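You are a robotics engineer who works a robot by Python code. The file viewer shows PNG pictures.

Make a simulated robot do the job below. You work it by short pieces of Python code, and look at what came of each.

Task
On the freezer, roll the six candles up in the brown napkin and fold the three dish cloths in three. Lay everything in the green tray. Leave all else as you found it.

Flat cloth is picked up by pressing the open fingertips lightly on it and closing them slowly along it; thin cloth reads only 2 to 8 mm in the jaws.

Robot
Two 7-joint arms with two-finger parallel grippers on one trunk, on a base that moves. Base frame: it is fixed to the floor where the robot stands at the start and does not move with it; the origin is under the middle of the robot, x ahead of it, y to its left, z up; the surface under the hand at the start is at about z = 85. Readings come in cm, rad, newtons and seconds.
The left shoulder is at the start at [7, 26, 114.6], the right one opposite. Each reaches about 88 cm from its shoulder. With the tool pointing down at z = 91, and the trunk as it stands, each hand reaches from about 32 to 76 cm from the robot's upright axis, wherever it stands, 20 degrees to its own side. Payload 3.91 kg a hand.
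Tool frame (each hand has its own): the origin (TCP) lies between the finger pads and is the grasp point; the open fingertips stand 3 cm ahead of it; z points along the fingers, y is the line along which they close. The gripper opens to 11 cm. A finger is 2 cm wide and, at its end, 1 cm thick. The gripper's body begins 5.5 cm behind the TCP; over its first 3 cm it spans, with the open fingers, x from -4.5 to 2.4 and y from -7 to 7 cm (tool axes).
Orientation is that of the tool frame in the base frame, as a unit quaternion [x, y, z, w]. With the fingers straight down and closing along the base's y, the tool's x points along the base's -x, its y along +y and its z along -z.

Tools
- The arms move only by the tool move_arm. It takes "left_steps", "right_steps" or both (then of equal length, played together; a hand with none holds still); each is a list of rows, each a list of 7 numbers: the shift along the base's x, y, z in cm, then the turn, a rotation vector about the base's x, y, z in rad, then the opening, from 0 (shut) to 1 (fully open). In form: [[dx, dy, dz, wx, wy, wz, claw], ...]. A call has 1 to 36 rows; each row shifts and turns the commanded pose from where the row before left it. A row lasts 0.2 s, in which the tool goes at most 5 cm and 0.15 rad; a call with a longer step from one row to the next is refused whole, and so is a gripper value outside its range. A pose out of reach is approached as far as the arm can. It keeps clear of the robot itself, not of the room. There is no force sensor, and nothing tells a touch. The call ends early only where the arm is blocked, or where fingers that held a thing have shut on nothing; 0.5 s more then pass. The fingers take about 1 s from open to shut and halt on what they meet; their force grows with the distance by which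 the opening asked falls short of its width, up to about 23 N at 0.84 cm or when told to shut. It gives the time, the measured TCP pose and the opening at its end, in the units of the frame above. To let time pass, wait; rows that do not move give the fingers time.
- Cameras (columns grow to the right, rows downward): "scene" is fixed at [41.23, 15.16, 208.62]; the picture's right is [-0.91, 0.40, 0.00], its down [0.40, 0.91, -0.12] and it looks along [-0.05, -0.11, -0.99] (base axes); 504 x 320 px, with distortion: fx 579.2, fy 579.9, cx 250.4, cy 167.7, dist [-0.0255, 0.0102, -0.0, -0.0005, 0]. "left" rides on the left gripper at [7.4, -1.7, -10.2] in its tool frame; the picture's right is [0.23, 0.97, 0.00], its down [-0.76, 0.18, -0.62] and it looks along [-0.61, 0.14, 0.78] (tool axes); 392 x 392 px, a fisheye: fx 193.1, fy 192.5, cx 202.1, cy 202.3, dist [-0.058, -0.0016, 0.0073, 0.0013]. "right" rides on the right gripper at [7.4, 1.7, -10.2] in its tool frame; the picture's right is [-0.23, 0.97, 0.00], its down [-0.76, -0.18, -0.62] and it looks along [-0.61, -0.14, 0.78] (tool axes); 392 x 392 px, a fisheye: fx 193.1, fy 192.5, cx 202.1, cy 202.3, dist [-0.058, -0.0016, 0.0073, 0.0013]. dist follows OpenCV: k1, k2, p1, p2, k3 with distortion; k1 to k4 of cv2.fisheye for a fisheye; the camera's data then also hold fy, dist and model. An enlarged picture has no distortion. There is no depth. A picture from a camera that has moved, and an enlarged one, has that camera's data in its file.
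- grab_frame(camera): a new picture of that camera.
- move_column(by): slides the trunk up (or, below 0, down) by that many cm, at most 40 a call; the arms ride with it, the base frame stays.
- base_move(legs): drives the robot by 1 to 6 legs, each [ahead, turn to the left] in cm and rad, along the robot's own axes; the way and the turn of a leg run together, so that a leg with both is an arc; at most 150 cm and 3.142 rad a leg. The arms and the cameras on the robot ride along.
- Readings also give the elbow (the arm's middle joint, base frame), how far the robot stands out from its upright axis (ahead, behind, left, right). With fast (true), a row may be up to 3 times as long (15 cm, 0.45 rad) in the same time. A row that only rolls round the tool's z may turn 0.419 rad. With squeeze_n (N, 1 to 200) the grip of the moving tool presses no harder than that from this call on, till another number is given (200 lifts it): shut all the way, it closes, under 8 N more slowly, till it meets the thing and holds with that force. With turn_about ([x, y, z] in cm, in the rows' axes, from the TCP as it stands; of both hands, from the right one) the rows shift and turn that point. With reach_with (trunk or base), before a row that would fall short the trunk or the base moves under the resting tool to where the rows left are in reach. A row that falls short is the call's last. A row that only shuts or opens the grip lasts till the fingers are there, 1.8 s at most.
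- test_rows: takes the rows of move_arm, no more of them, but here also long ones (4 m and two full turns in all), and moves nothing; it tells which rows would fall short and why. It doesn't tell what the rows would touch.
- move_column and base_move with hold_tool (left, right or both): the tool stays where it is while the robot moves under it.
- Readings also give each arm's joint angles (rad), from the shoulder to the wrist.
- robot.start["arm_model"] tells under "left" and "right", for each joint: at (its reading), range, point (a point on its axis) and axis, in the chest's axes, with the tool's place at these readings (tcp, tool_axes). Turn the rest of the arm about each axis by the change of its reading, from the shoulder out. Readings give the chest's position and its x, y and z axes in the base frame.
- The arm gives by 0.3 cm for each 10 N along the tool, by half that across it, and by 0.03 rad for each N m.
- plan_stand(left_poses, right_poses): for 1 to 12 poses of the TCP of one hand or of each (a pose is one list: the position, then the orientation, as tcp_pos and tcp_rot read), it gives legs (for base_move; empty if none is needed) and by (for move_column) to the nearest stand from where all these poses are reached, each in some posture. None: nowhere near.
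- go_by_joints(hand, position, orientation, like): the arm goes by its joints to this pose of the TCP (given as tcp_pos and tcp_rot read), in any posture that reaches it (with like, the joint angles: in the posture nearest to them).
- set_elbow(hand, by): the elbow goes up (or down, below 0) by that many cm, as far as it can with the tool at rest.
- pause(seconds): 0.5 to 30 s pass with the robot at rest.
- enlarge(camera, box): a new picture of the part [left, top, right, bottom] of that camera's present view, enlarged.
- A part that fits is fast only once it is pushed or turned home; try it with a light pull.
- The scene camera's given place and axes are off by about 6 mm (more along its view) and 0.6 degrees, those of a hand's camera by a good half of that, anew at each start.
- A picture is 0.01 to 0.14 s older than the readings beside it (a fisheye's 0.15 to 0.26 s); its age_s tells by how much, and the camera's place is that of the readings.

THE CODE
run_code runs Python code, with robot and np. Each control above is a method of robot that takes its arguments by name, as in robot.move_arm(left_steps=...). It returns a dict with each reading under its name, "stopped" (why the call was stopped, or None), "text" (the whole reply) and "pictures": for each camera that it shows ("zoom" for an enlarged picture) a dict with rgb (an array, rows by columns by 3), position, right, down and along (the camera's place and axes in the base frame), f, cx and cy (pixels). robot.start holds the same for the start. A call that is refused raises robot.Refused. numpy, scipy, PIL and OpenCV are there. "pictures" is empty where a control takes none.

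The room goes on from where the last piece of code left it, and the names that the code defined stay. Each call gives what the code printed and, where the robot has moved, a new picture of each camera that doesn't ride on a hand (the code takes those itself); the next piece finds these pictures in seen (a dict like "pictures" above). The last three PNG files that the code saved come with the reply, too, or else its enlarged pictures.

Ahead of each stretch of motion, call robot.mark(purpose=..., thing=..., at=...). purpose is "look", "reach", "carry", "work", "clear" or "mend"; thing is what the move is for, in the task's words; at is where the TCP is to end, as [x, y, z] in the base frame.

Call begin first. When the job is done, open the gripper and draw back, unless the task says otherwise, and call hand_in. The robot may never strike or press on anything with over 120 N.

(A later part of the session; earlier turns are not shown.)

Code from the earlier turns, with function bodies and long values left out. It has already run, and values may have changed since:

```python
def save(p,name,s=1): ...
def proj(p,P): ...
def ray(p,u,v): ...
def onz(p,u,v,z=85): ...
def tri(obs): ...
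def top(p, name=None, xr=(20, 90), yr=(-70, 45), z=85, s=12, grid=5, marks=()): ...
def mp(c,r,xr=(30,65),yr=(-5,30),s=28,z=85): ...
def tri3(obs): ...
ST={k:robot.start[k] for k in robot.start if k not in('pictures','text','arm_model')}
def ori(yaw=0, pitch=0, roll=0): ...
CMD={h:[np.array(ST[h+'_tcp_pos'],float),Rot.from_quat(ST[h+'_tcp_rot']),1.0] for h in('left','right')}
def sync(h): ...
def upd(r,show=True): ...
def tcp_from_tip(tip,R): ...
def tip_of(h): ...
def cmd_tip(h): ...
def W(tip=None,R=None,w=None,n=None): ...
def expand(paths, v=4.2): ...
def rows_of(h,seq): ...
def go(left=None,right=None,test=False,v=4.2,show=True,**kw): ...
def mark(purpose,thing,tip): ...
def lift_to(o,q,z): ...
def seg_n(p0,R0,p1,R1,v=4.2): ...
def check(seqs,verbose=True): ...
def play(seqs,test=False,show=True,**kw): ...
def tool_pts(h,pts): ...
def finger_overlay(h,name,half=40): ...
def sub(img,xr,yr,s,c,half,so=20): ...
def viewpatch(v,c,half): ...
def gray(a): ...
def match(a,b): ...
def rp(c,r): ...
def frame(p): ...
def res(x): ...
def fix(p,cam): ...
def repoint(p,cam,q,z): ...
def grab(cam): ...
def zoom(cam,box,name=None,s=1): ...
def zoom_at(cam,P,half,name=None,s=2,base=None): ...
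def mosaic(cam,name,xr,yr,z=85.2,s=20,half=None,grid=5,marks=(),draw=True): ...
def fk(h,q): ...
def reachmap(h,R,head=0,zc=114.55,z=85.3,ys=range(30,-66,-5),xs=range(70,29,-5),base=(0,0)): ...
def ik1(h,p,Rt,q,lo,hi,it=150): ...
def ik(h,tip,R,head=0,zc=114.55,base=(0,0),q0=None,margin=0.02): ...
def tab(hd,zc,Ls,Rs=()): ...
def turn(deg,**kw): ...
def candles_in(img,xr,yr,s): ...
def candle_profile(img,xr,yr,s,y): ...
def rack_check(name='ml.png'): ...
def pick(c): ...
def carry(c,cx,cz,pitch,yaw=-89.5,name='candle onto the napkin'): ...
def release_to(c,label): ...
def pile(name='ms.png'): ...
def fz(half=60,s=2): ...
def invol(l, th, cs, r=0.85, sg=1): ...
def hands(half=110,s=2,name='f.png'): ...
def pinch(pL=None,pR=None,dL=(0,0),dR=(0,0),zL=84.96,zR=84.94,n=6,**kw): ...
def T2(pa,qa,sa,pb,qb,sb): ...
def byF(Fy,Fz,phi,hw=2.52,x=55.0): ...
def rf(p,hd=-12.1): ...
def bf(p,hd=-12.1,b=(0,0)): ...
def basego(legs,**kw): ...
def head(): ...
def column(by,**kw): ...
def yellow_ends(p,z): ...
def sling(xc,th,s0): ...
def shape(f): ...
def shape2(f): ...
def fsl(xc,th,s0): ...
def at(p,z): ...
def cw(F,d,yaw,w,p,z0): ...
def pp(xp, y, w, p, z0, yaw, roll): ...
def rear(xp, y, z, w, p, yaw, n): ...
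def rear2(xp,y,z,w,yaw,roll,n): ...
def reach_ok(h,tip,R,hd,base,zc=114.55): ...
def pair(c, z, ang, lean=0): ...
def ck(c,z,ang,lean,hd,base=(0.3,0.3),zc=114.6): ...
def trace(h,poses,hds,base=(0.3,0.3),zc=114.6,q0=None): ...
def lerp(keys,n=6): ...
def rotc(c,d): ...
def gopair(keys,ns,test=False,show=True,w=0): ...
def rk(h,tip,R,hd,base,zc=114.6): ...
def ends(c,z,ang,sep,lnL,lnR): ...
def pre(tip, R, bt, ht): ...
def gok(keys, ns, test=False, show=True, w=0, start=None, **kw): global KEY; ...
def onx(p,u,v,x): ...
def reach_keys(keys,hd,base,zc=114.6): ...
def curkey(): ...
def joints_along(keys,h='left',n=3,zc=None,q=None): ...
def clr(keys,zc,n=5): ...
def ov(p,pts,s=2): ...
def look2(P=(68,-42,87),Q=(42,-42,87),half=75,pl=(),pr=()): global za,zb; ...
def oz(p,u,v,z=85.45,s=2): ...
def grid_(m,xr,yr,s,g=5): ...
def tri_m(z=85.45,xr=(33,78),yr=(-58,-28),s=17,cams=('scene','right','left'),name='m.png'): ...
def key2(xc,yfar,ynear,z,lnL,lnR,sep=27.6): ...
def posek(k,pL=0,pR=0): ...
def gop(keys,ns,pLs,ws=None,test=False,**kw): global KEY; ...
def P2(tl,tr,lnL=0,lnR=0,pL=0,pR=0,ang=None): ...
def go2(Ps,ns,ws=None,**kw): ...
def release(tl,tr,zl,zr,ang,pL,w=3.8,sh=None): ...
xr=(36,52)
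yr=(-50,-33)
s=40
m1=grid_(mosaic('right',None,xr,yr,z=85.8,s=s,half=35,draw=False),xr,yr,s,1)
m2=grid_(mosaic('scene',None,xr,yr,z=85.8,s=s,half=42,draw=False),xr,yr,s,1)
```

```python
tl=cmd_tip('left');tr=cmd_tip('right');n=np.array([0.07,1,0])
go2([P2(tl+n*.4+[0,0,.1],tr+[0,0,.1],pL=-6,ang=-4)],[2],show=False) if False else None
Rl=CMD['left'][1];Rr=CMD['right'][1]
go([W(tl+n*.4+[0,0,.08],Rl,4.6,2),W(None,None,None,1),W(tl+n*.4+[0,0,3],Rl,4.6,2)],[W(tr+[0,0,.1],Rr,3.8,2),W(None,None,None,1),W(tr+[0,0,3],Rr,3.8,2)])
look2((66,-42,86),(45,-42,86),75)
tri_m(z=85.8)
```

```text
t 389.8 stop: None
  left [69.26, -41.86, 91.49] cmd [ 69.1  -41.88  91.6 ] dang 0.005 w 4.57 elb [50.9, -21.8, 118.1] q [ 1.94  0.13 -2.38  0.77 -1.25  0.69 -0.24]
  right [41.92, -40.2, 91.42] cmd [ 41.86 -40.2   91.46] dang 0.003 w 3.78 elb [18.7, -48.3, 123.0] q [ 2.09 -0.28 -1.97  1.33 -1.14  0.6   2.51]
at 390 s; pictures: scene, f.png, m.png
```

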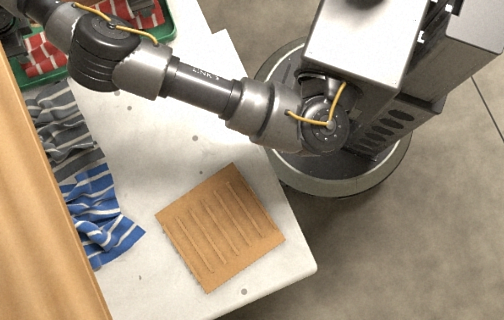

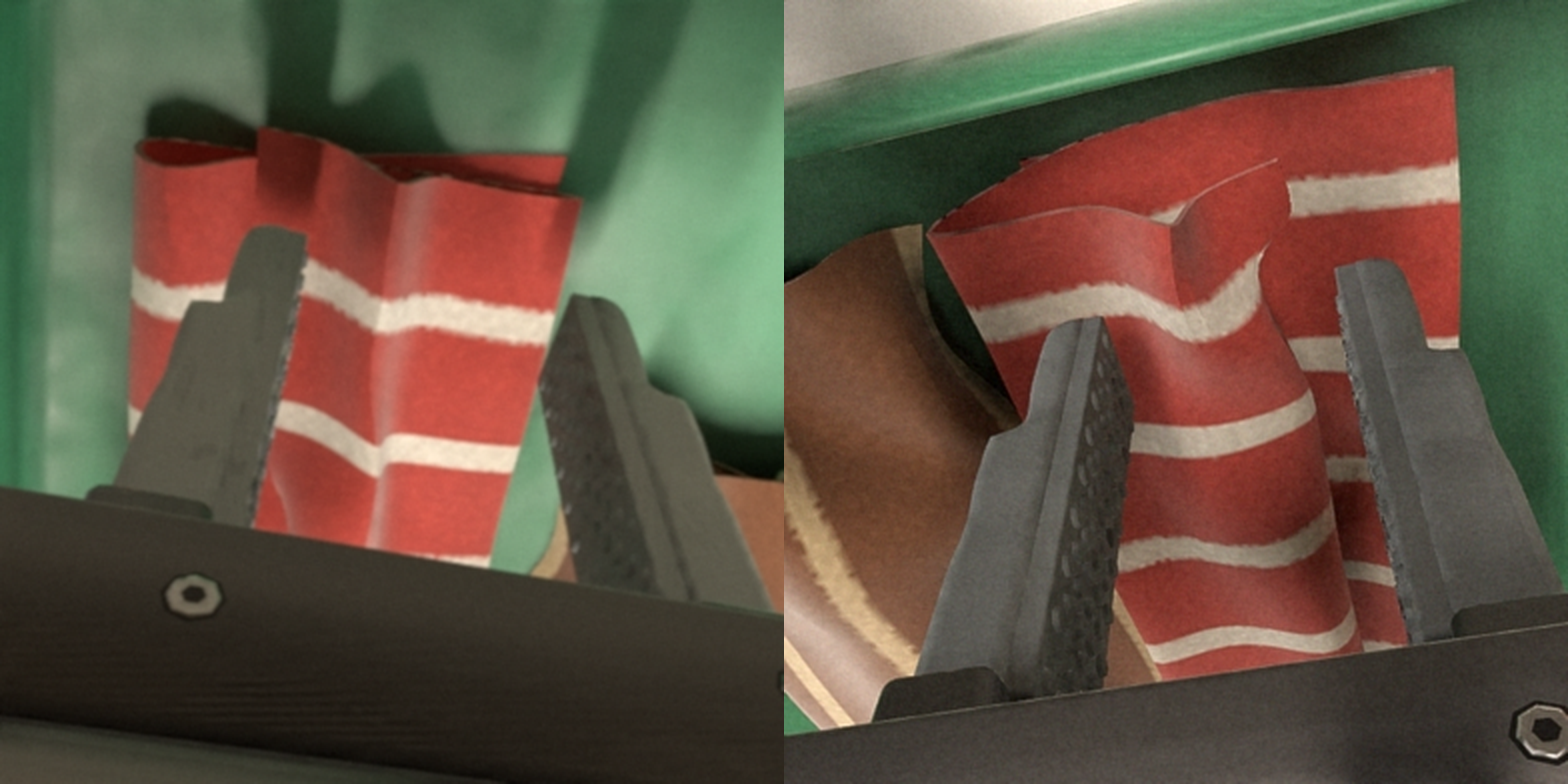

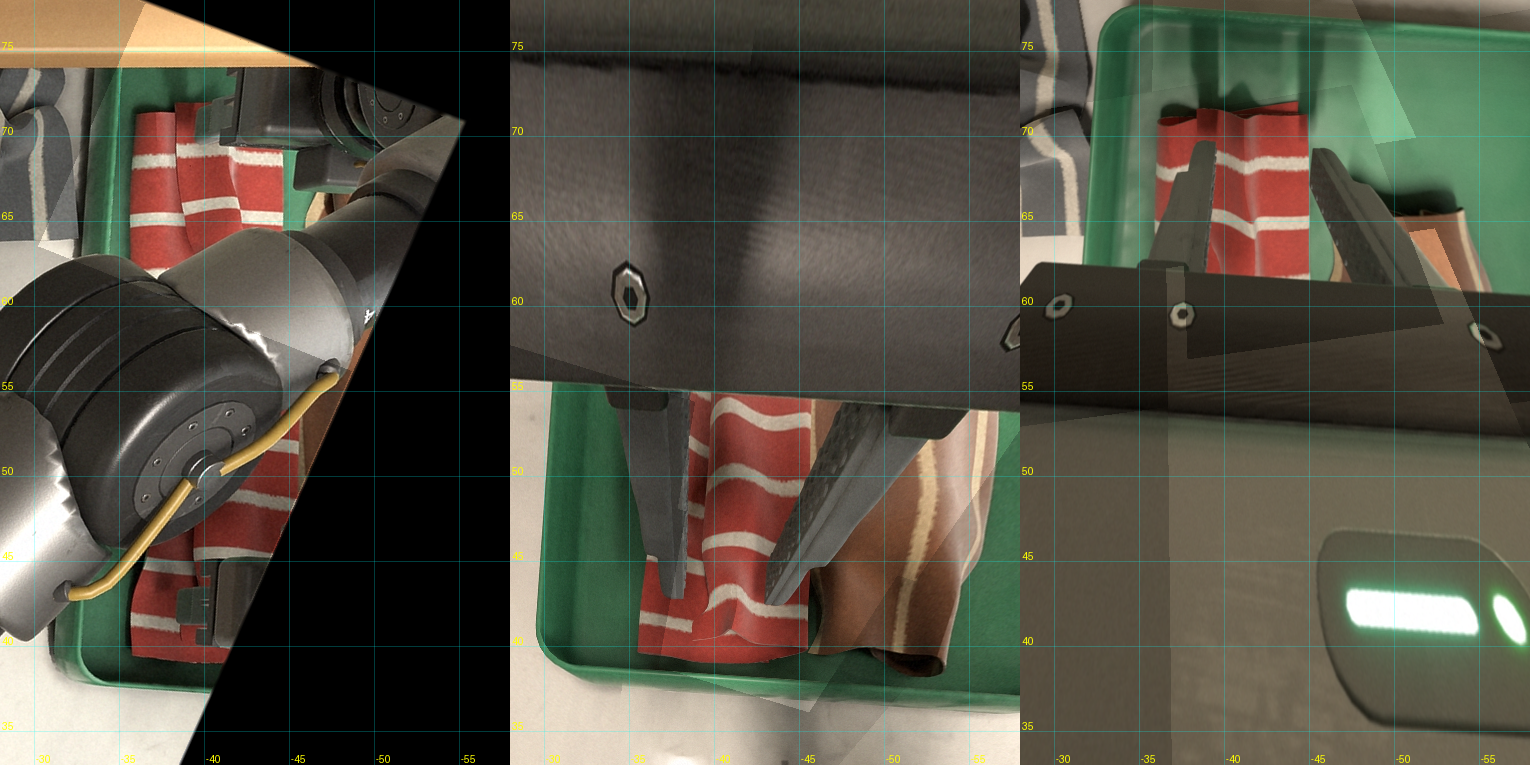

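```python
mark('mend','red dish cloth',(59.5,-41.3,88.6))
Ps=[P2((59.8,-41.3,88.6),(46.3,-41.3,88.6),pL=0,ang=0)]
if go2(Ps,[4],[4.2],test=True):
    go2(Ps,[4],[4.2])
    look2((60,-41,86),(46,-41,86),75)
    tri_m(z=85.8)
```

```text
4 rows: right hand would fall short: row 4 (row 4: the arm would meet the robot's body; short by 1.1 cm and 0.017 rad; the last pose is in reach with the trunk moved by 5.0 cm; with reach_with the robot looks for a place from which the rows are in reach)
at 390 s; pictures: scene
```

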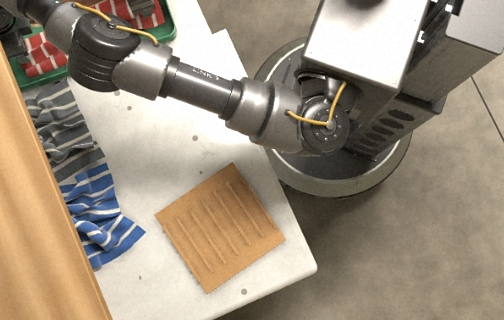

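```python
for pR in (-5,-8,-12):
    Ps=[P2((59.8,-41.3,88.6),(46.3,-41.3,88.6),pR=pR,ang=0),P2((59.8,-40.8,86.2),(46.3,-40.8,86.2),pR=pR,ang=0),P2((59.8,-39.0,89.6),(46.3,-39.0,89.6),pR=pR,ang=0),P2((59.8,-37,86.2),(46.3,-37,86.2),pR=pR,ang=0)]
    print(pR,go2(Ps,[4,1,2,2],[4.2,4.2,4.2,4.2],test=True))
```

```text
9 rows: every row is in reach
-5 True
9 rows: every row is in reach
-8 True
9 rows: every row is in reach
-12 True
at 390 s; pictures: scene
```

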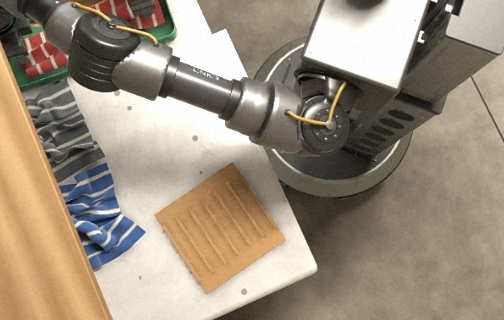

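```python
mark('mend','red dish cloth',(59.5,-41.3,88.6))
go2([P2((59.8,-41.3,88.6),(46.3,-41.3,88.6),pR=-6,ang=0)],[4],[4.2])
look2((60,-41,86),(46,-41,86),75)
tri_m(z=85.8)
```

```text
t 391.1 stop: None
  left [59.97, -41.4, 91.52] cmd [ 59.8 -41.3  91.6] dang 0.006 w 4.25 elb [52.5, -17.9, 120.9] q [ 2.01  0.24 -2.15  1.21 -1.29  0.56  0.12]
  right [46.03, -41.34, 91.52] cmd [ 45.99 -41.3   91.58] dang 0.003 w 4.07 elb [19.3, -47.5, 122.4] q [ 2.08 -0.31 -2.03  1.22 -1.04  0.58  2.41]
at 391 s; pictures: scene, f.png, m.png
```

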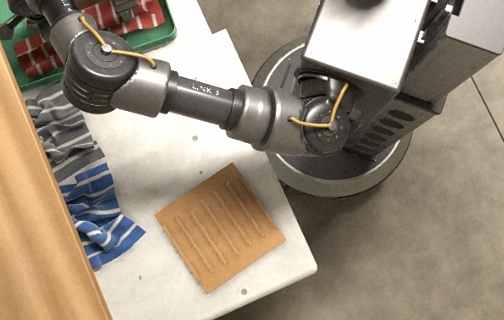

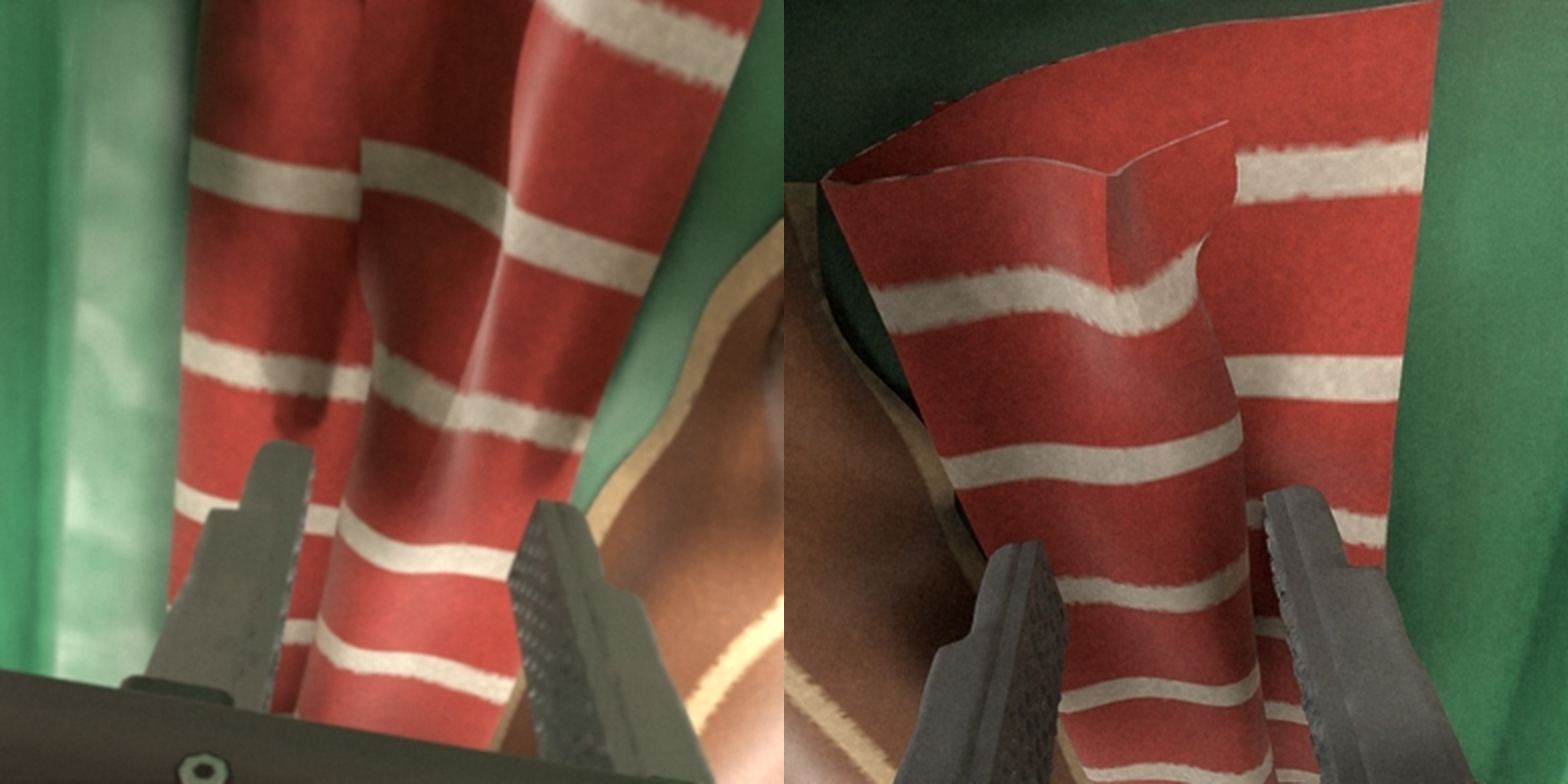

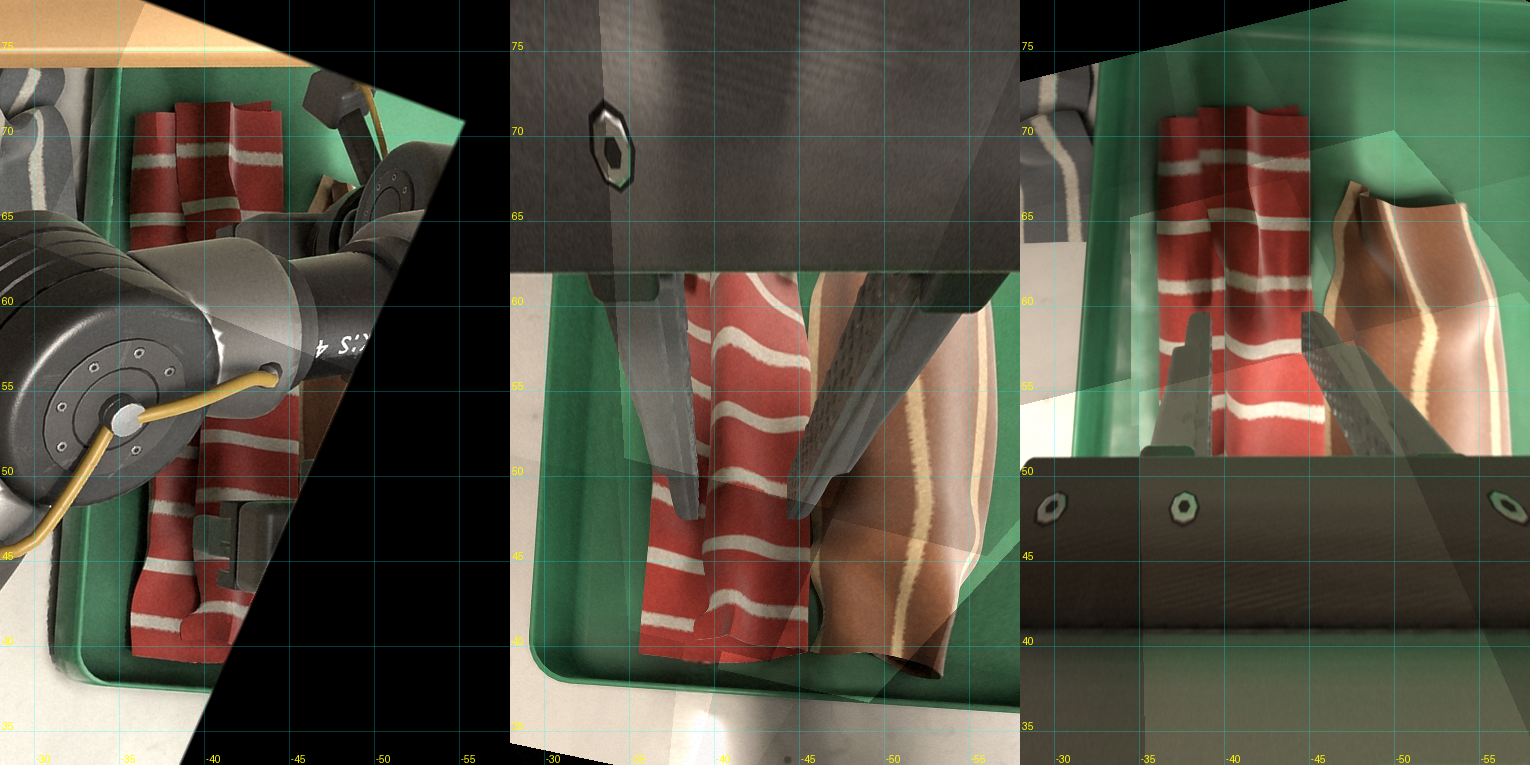

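```python
xl,xr_=59.3,47.0
Ps=[P2((xl,-41.0,86.12),(xr_,-40.8,86.1),pR=-6,ang=0),P2((xl,-40.6,86.12),(xr_,-40.4,86.1),pR=-6,ang=0),P2((xl,-40.6,86.12),(xr_,-40.4,86.1),pR=-6,ang=0)]
if go2(Ps,[3,6,1],[3.8,0,0],test=True):
    go2(Ps,[3,6,1],[3.8,0,0])
    look2((60,-41,86),(46,-41,86),65)
```

```text
10 rows: every row is in reach
t 399.5 stop: None
  left [59.41, -40.66, 89.22] cmd [ 59.3  -40.6   89.12] dang 0.006 w 0.61 elb [53.7, -17.0, 119.6] q [ 1.98  0.28 -2.12  1.28 -1.26  0.49  0.17]
  right [46.72, -40.34, 89.15] cmd [ 46.69 -40.4   89.08] dang 0.004 w 0.68 elb [20.4, -46.8, 120.5] q [ 2.03 -0.35 -2.05  1.18 -1.04  0.56  2.42]
at 400 s; pictures: scene, f.png
```

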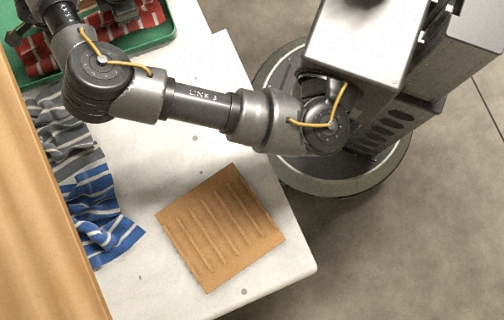

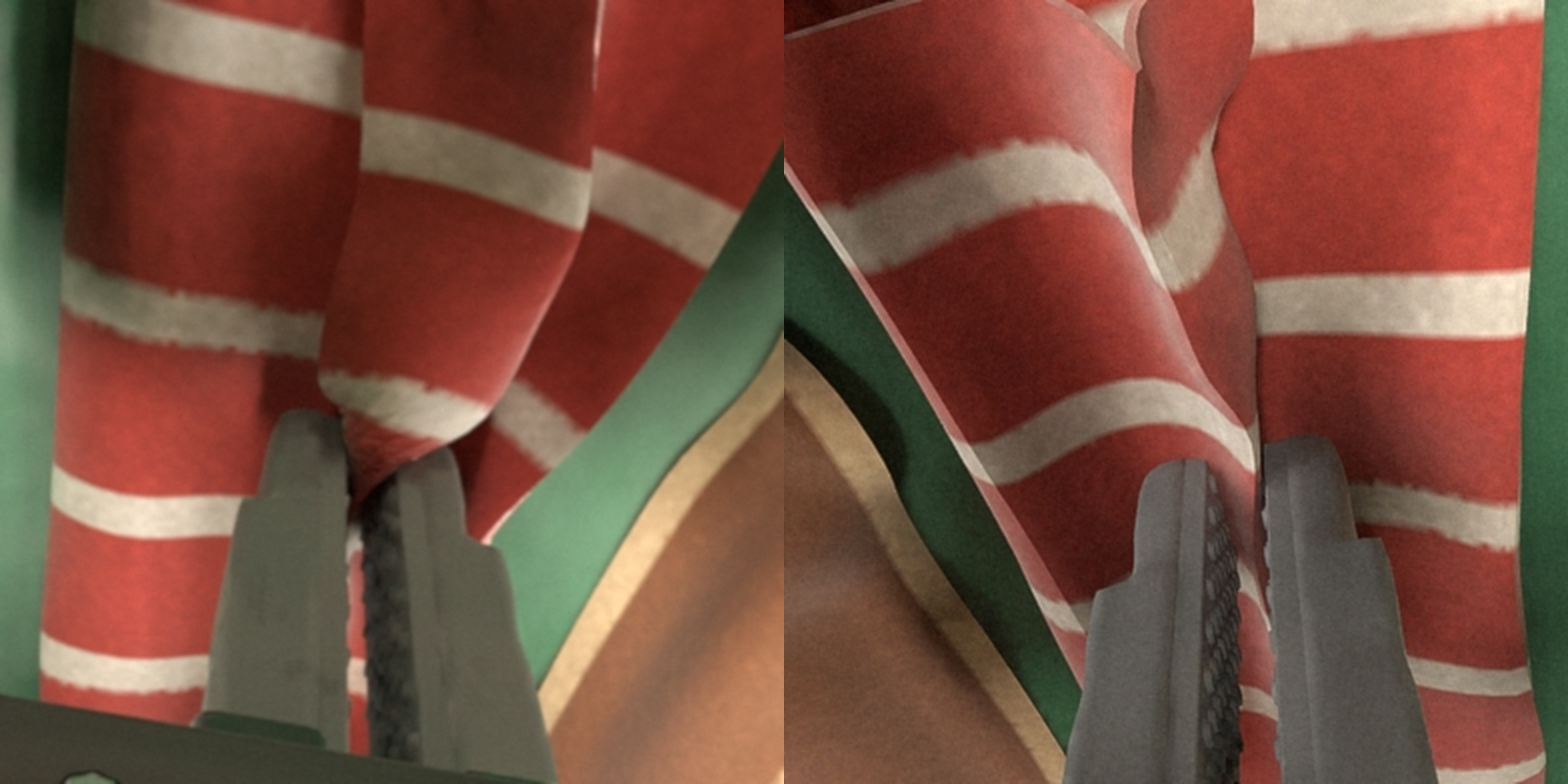

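```python
tri_m(z=85.8);print(tip_of('left'),tip_of('right'),ST['left_grip_width'],ST['right_grip_width'])
```

```text
[ 59.409982   -40.67799982  86.220054  ] [ 47.03146717 -40.32802049  86.16623649] 0.61 0.68
at 400 s; pictures: m.png
```

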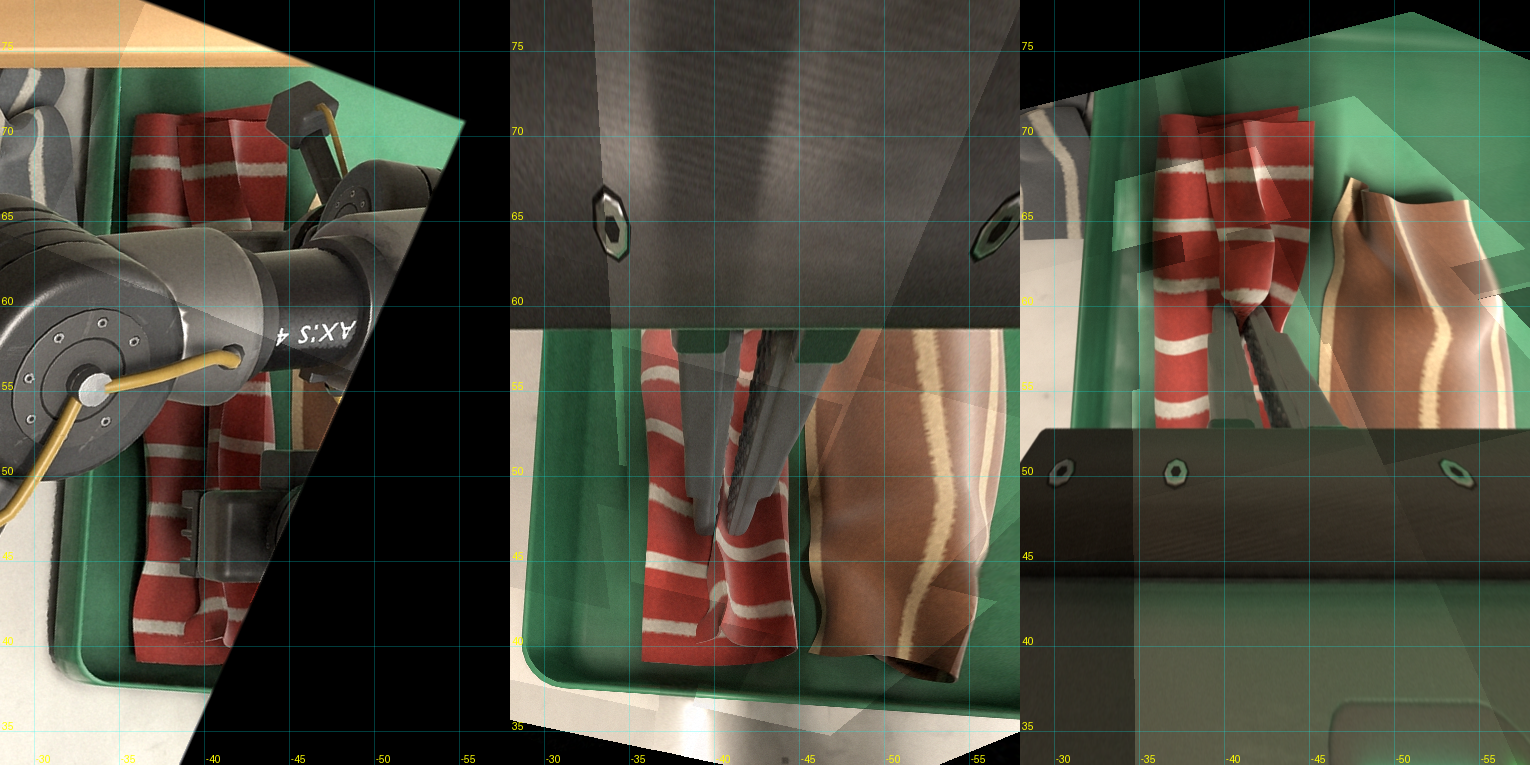

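```python
go2([P2((xl,-41.0,88.2),(xr_,-40.8,88.2),pR=-6,ang=0)],[3])
look2((60,-41,86),(46,-41,86),65);tri_m(z=85.8)
```

```text
t 400.7 stop: None
  left [59.46, -41.0, 91.04] cmd [ 59.3 -41.   91.2] dang 0.006 w 0.29 elb [53.0, -17.29, 120.6] q [ 2.    0.26 -2.12  1.25 -1.29  0.53  0.15]
  right [46.75, -40.76, 91.15] cmd [ 46.69 -40.8   91.18] dang 0.005 w 0.25 elb [19.9, -46.7, 121.7] q [ 2.06 -0.34 -2.04  1.17 -1.06  0.6   2.4 ]
at 401 s; pictures: scene, f.png, m.png
```

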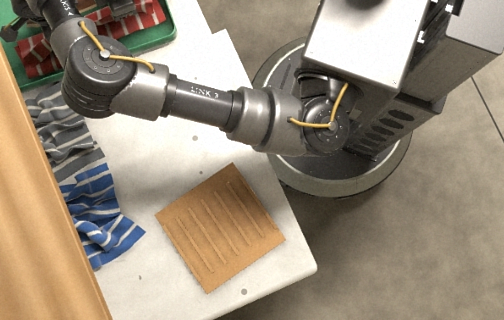

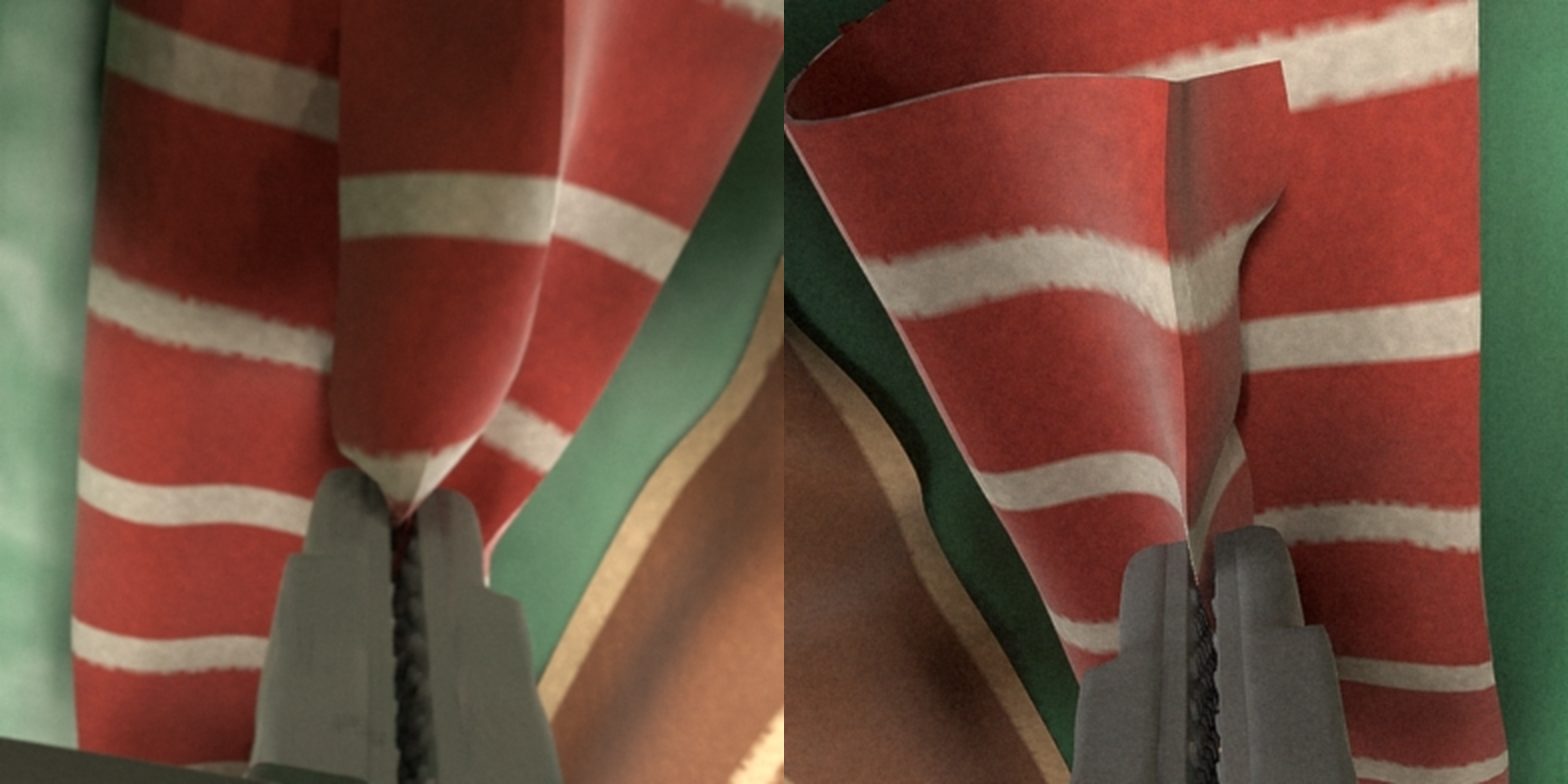

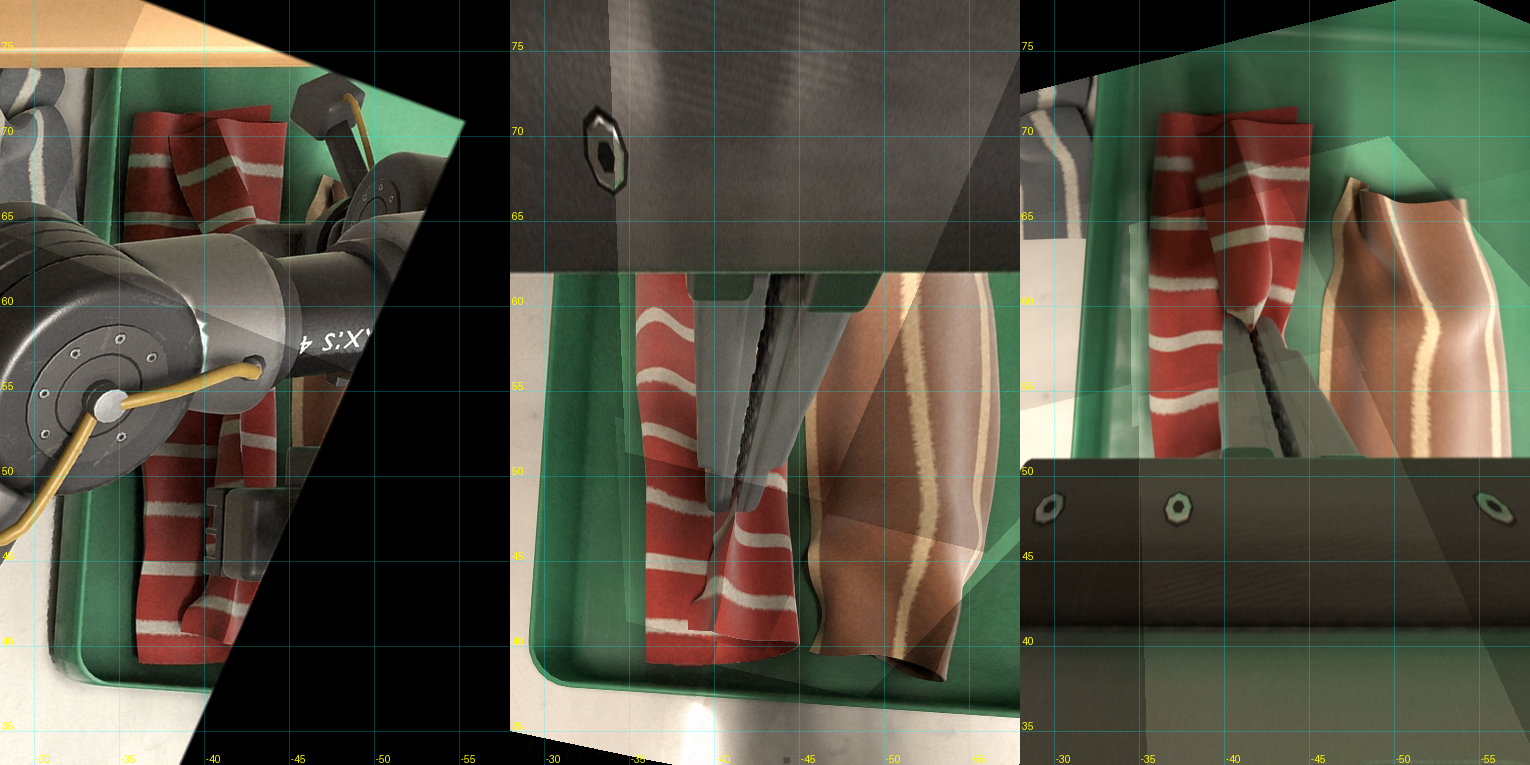

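```python
go2([P2((xl,-39.8,89.6),(xr_,-39.6,89.4),pR=-6,ang=0)],[2])
look2((60,-41,87),(46,-41,87),65)
zs=zoom_at('scene',[50,-41,87],42,'z.png',2)
```

```text
t 401.6 stop: None
  left [59.43, -39.82, 92.41] cmd [ 59.3 -39.8  92.6] dang 0.004 w 0.29 elb [52.8, -16.1, 122.6] q [ 2.07  0.28 -2.18  1.32 -1.24  0.57  0.19]
  right [46.74, -39.53, 92.34] cmd [ 46.69 -39.6   92.38] dang 0.005 w 0.25 elb [19.9, -45.8, 122.3] q [ 2.09 -0.36 -2.02  1.17 -1.07  0.61  2.41]
at 402 s; pictures: scene, f.png, z.png
```

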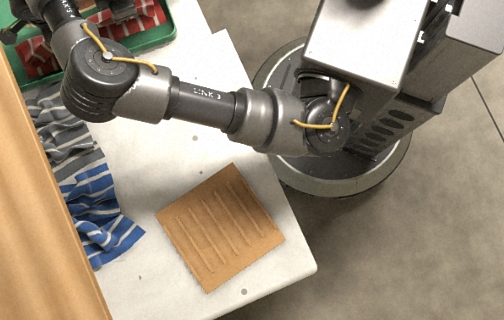

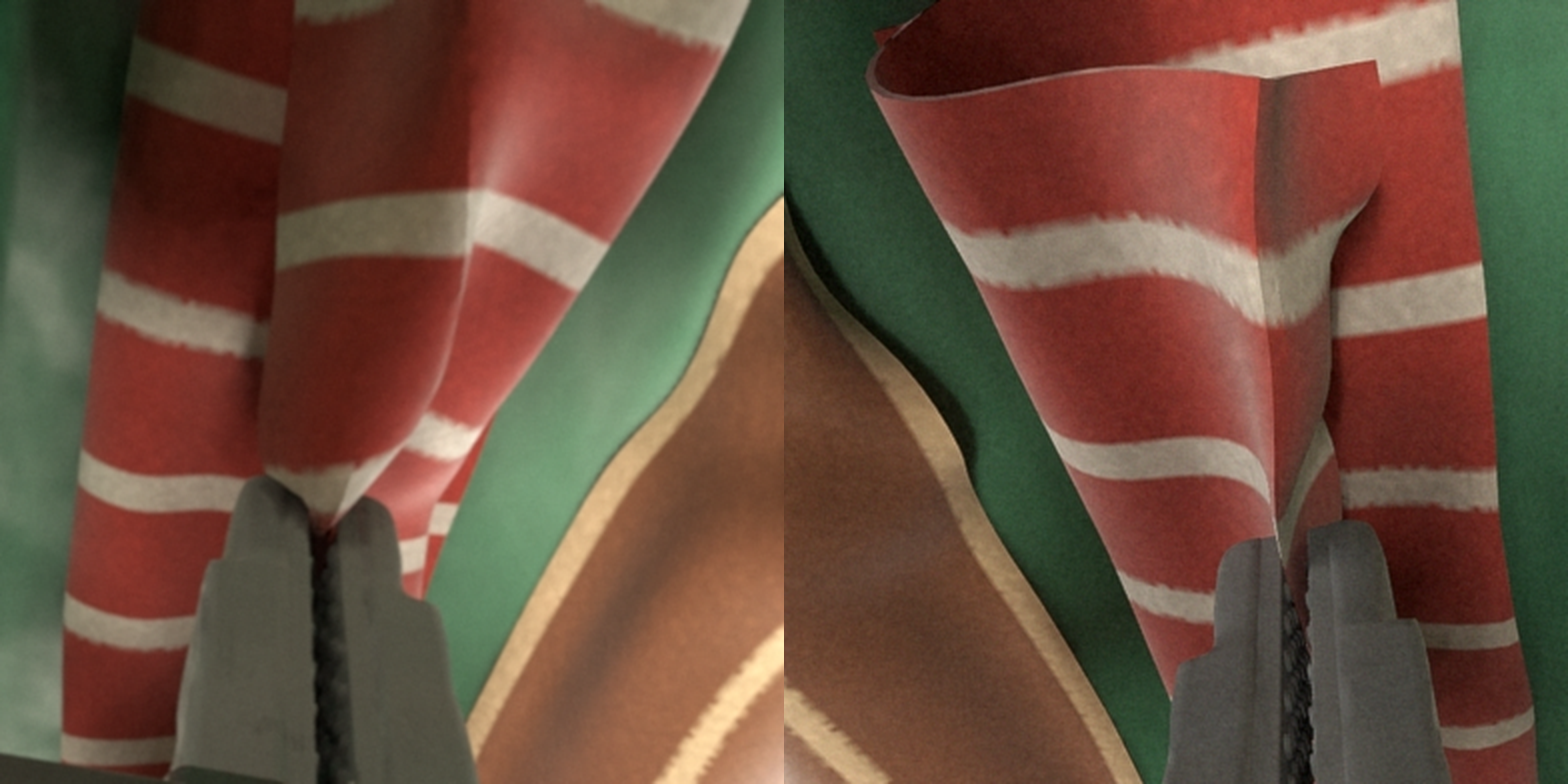

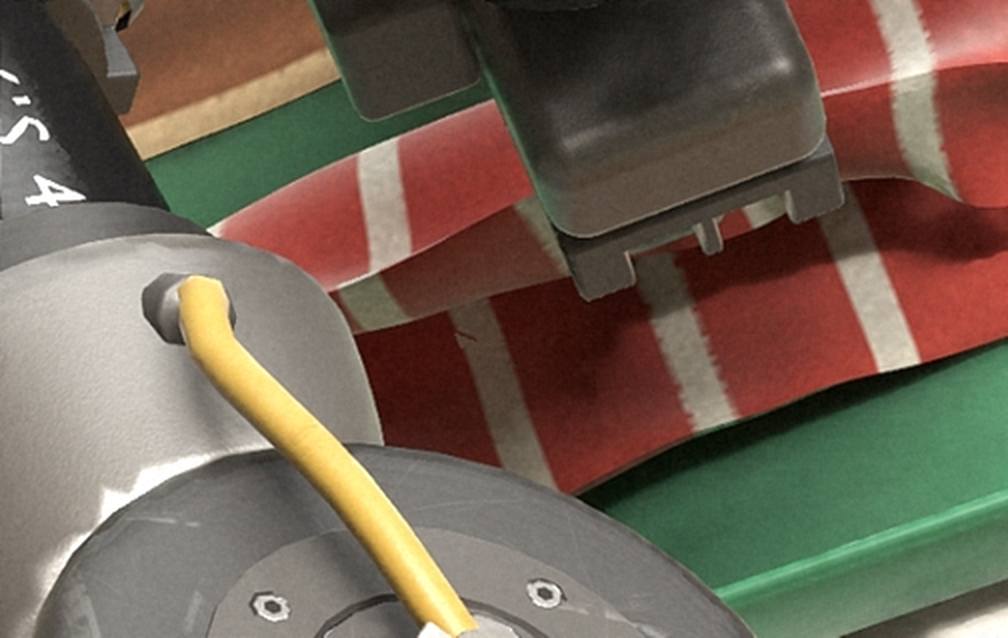

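```python
go2([P2((xl,-39.9,88.4),(xr_,-39.7,88.2),pR=-6,ang=0),P2((xl,-42.0,86.45),(xr_,-41.9,86.4),pR=-6,ang=0)],[1,4])
look2((60,-41,86),(46,-41,86),65);tri_m(z=85.8)
```

```text
t 403.2 stop: None
  left [59.45, -41.99, 89.52] cmd [ 59.3  -42.    89.45] dang 0.006 w 0.29 elb [52.4, -18.5, 120.3] q [ 2.    0.23 -2.19  1.23 -1.21  0.56  0.18]
  right [46.69, -41.81, 89.37] cmd [ 46.69 -41.9   89.38] dang 0.005 w 0.25 elb [20.1, -47.5, 120.8] q [ 2.03 -0.33 -2.07  1.18 -1.02  0.57  2.4 ]
at 403 s; pictures: scene, f.png, m.png
```

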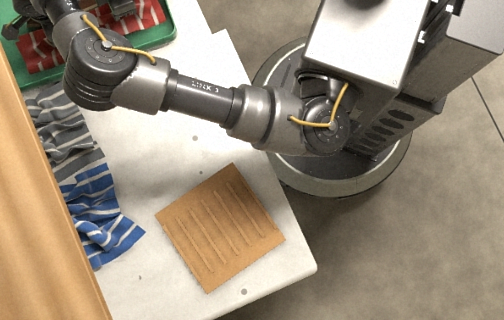

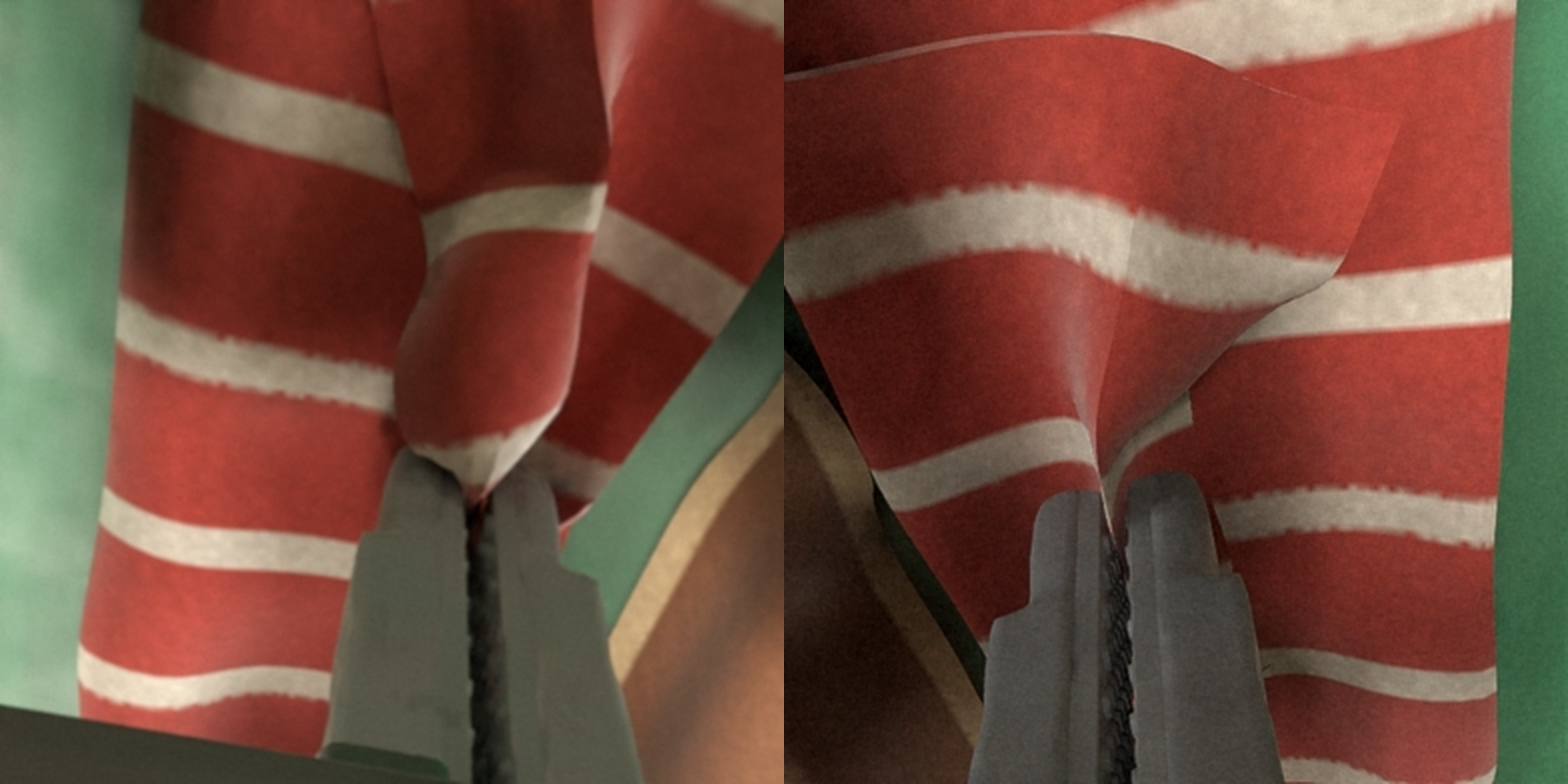

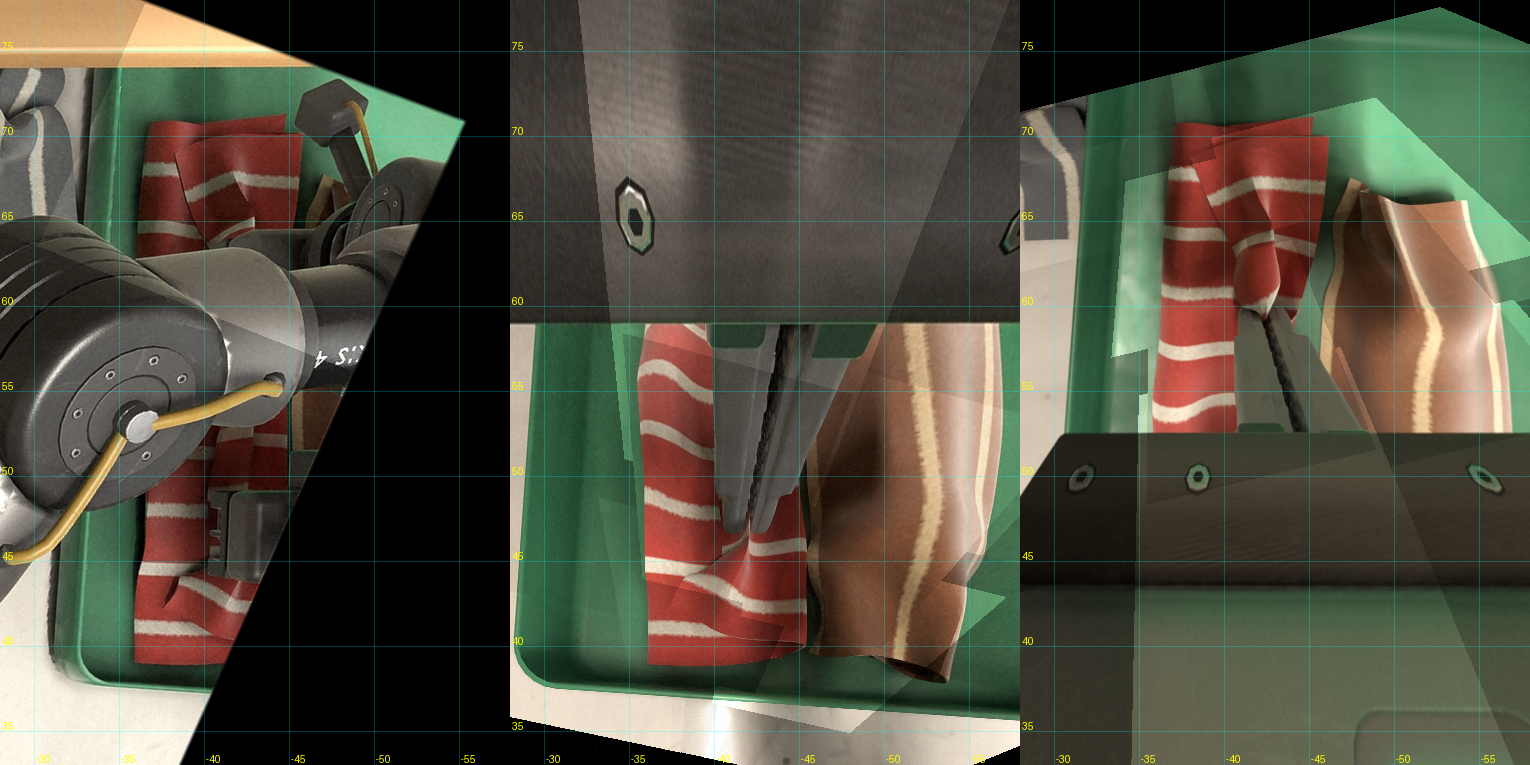

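```python
go2([P2((xl,-40.3,86.55),(xr_,-40.2,86.45),pR=-6,ang=0)],[5],[3.6])
look2((60,-41,86),(46,-41,86),65);tri_m(z=85.8)
```

```text
t 404.7 stop: None
  left [59.39, -40.31, 89.45] cmd [ 59.3  -40.3   89.55] dang 0.007 w 3.6 elb [53.4, -16.7, 120.6] q [ 2.01  0.28 -2.17  1.32 -1.21  0.52  0.2 ]
  right [46.71, -40.17, 89.4] cmd [ 46.69 -40.2   89.43] dang 0.003 w 3.6 elb [20.3, -46.7, 120.8] q [ 2.04 -0.35 -2.05  1.19 -1.03  0.56  2.42]
at 405 s; pictures: scene, f.png, m.png
```

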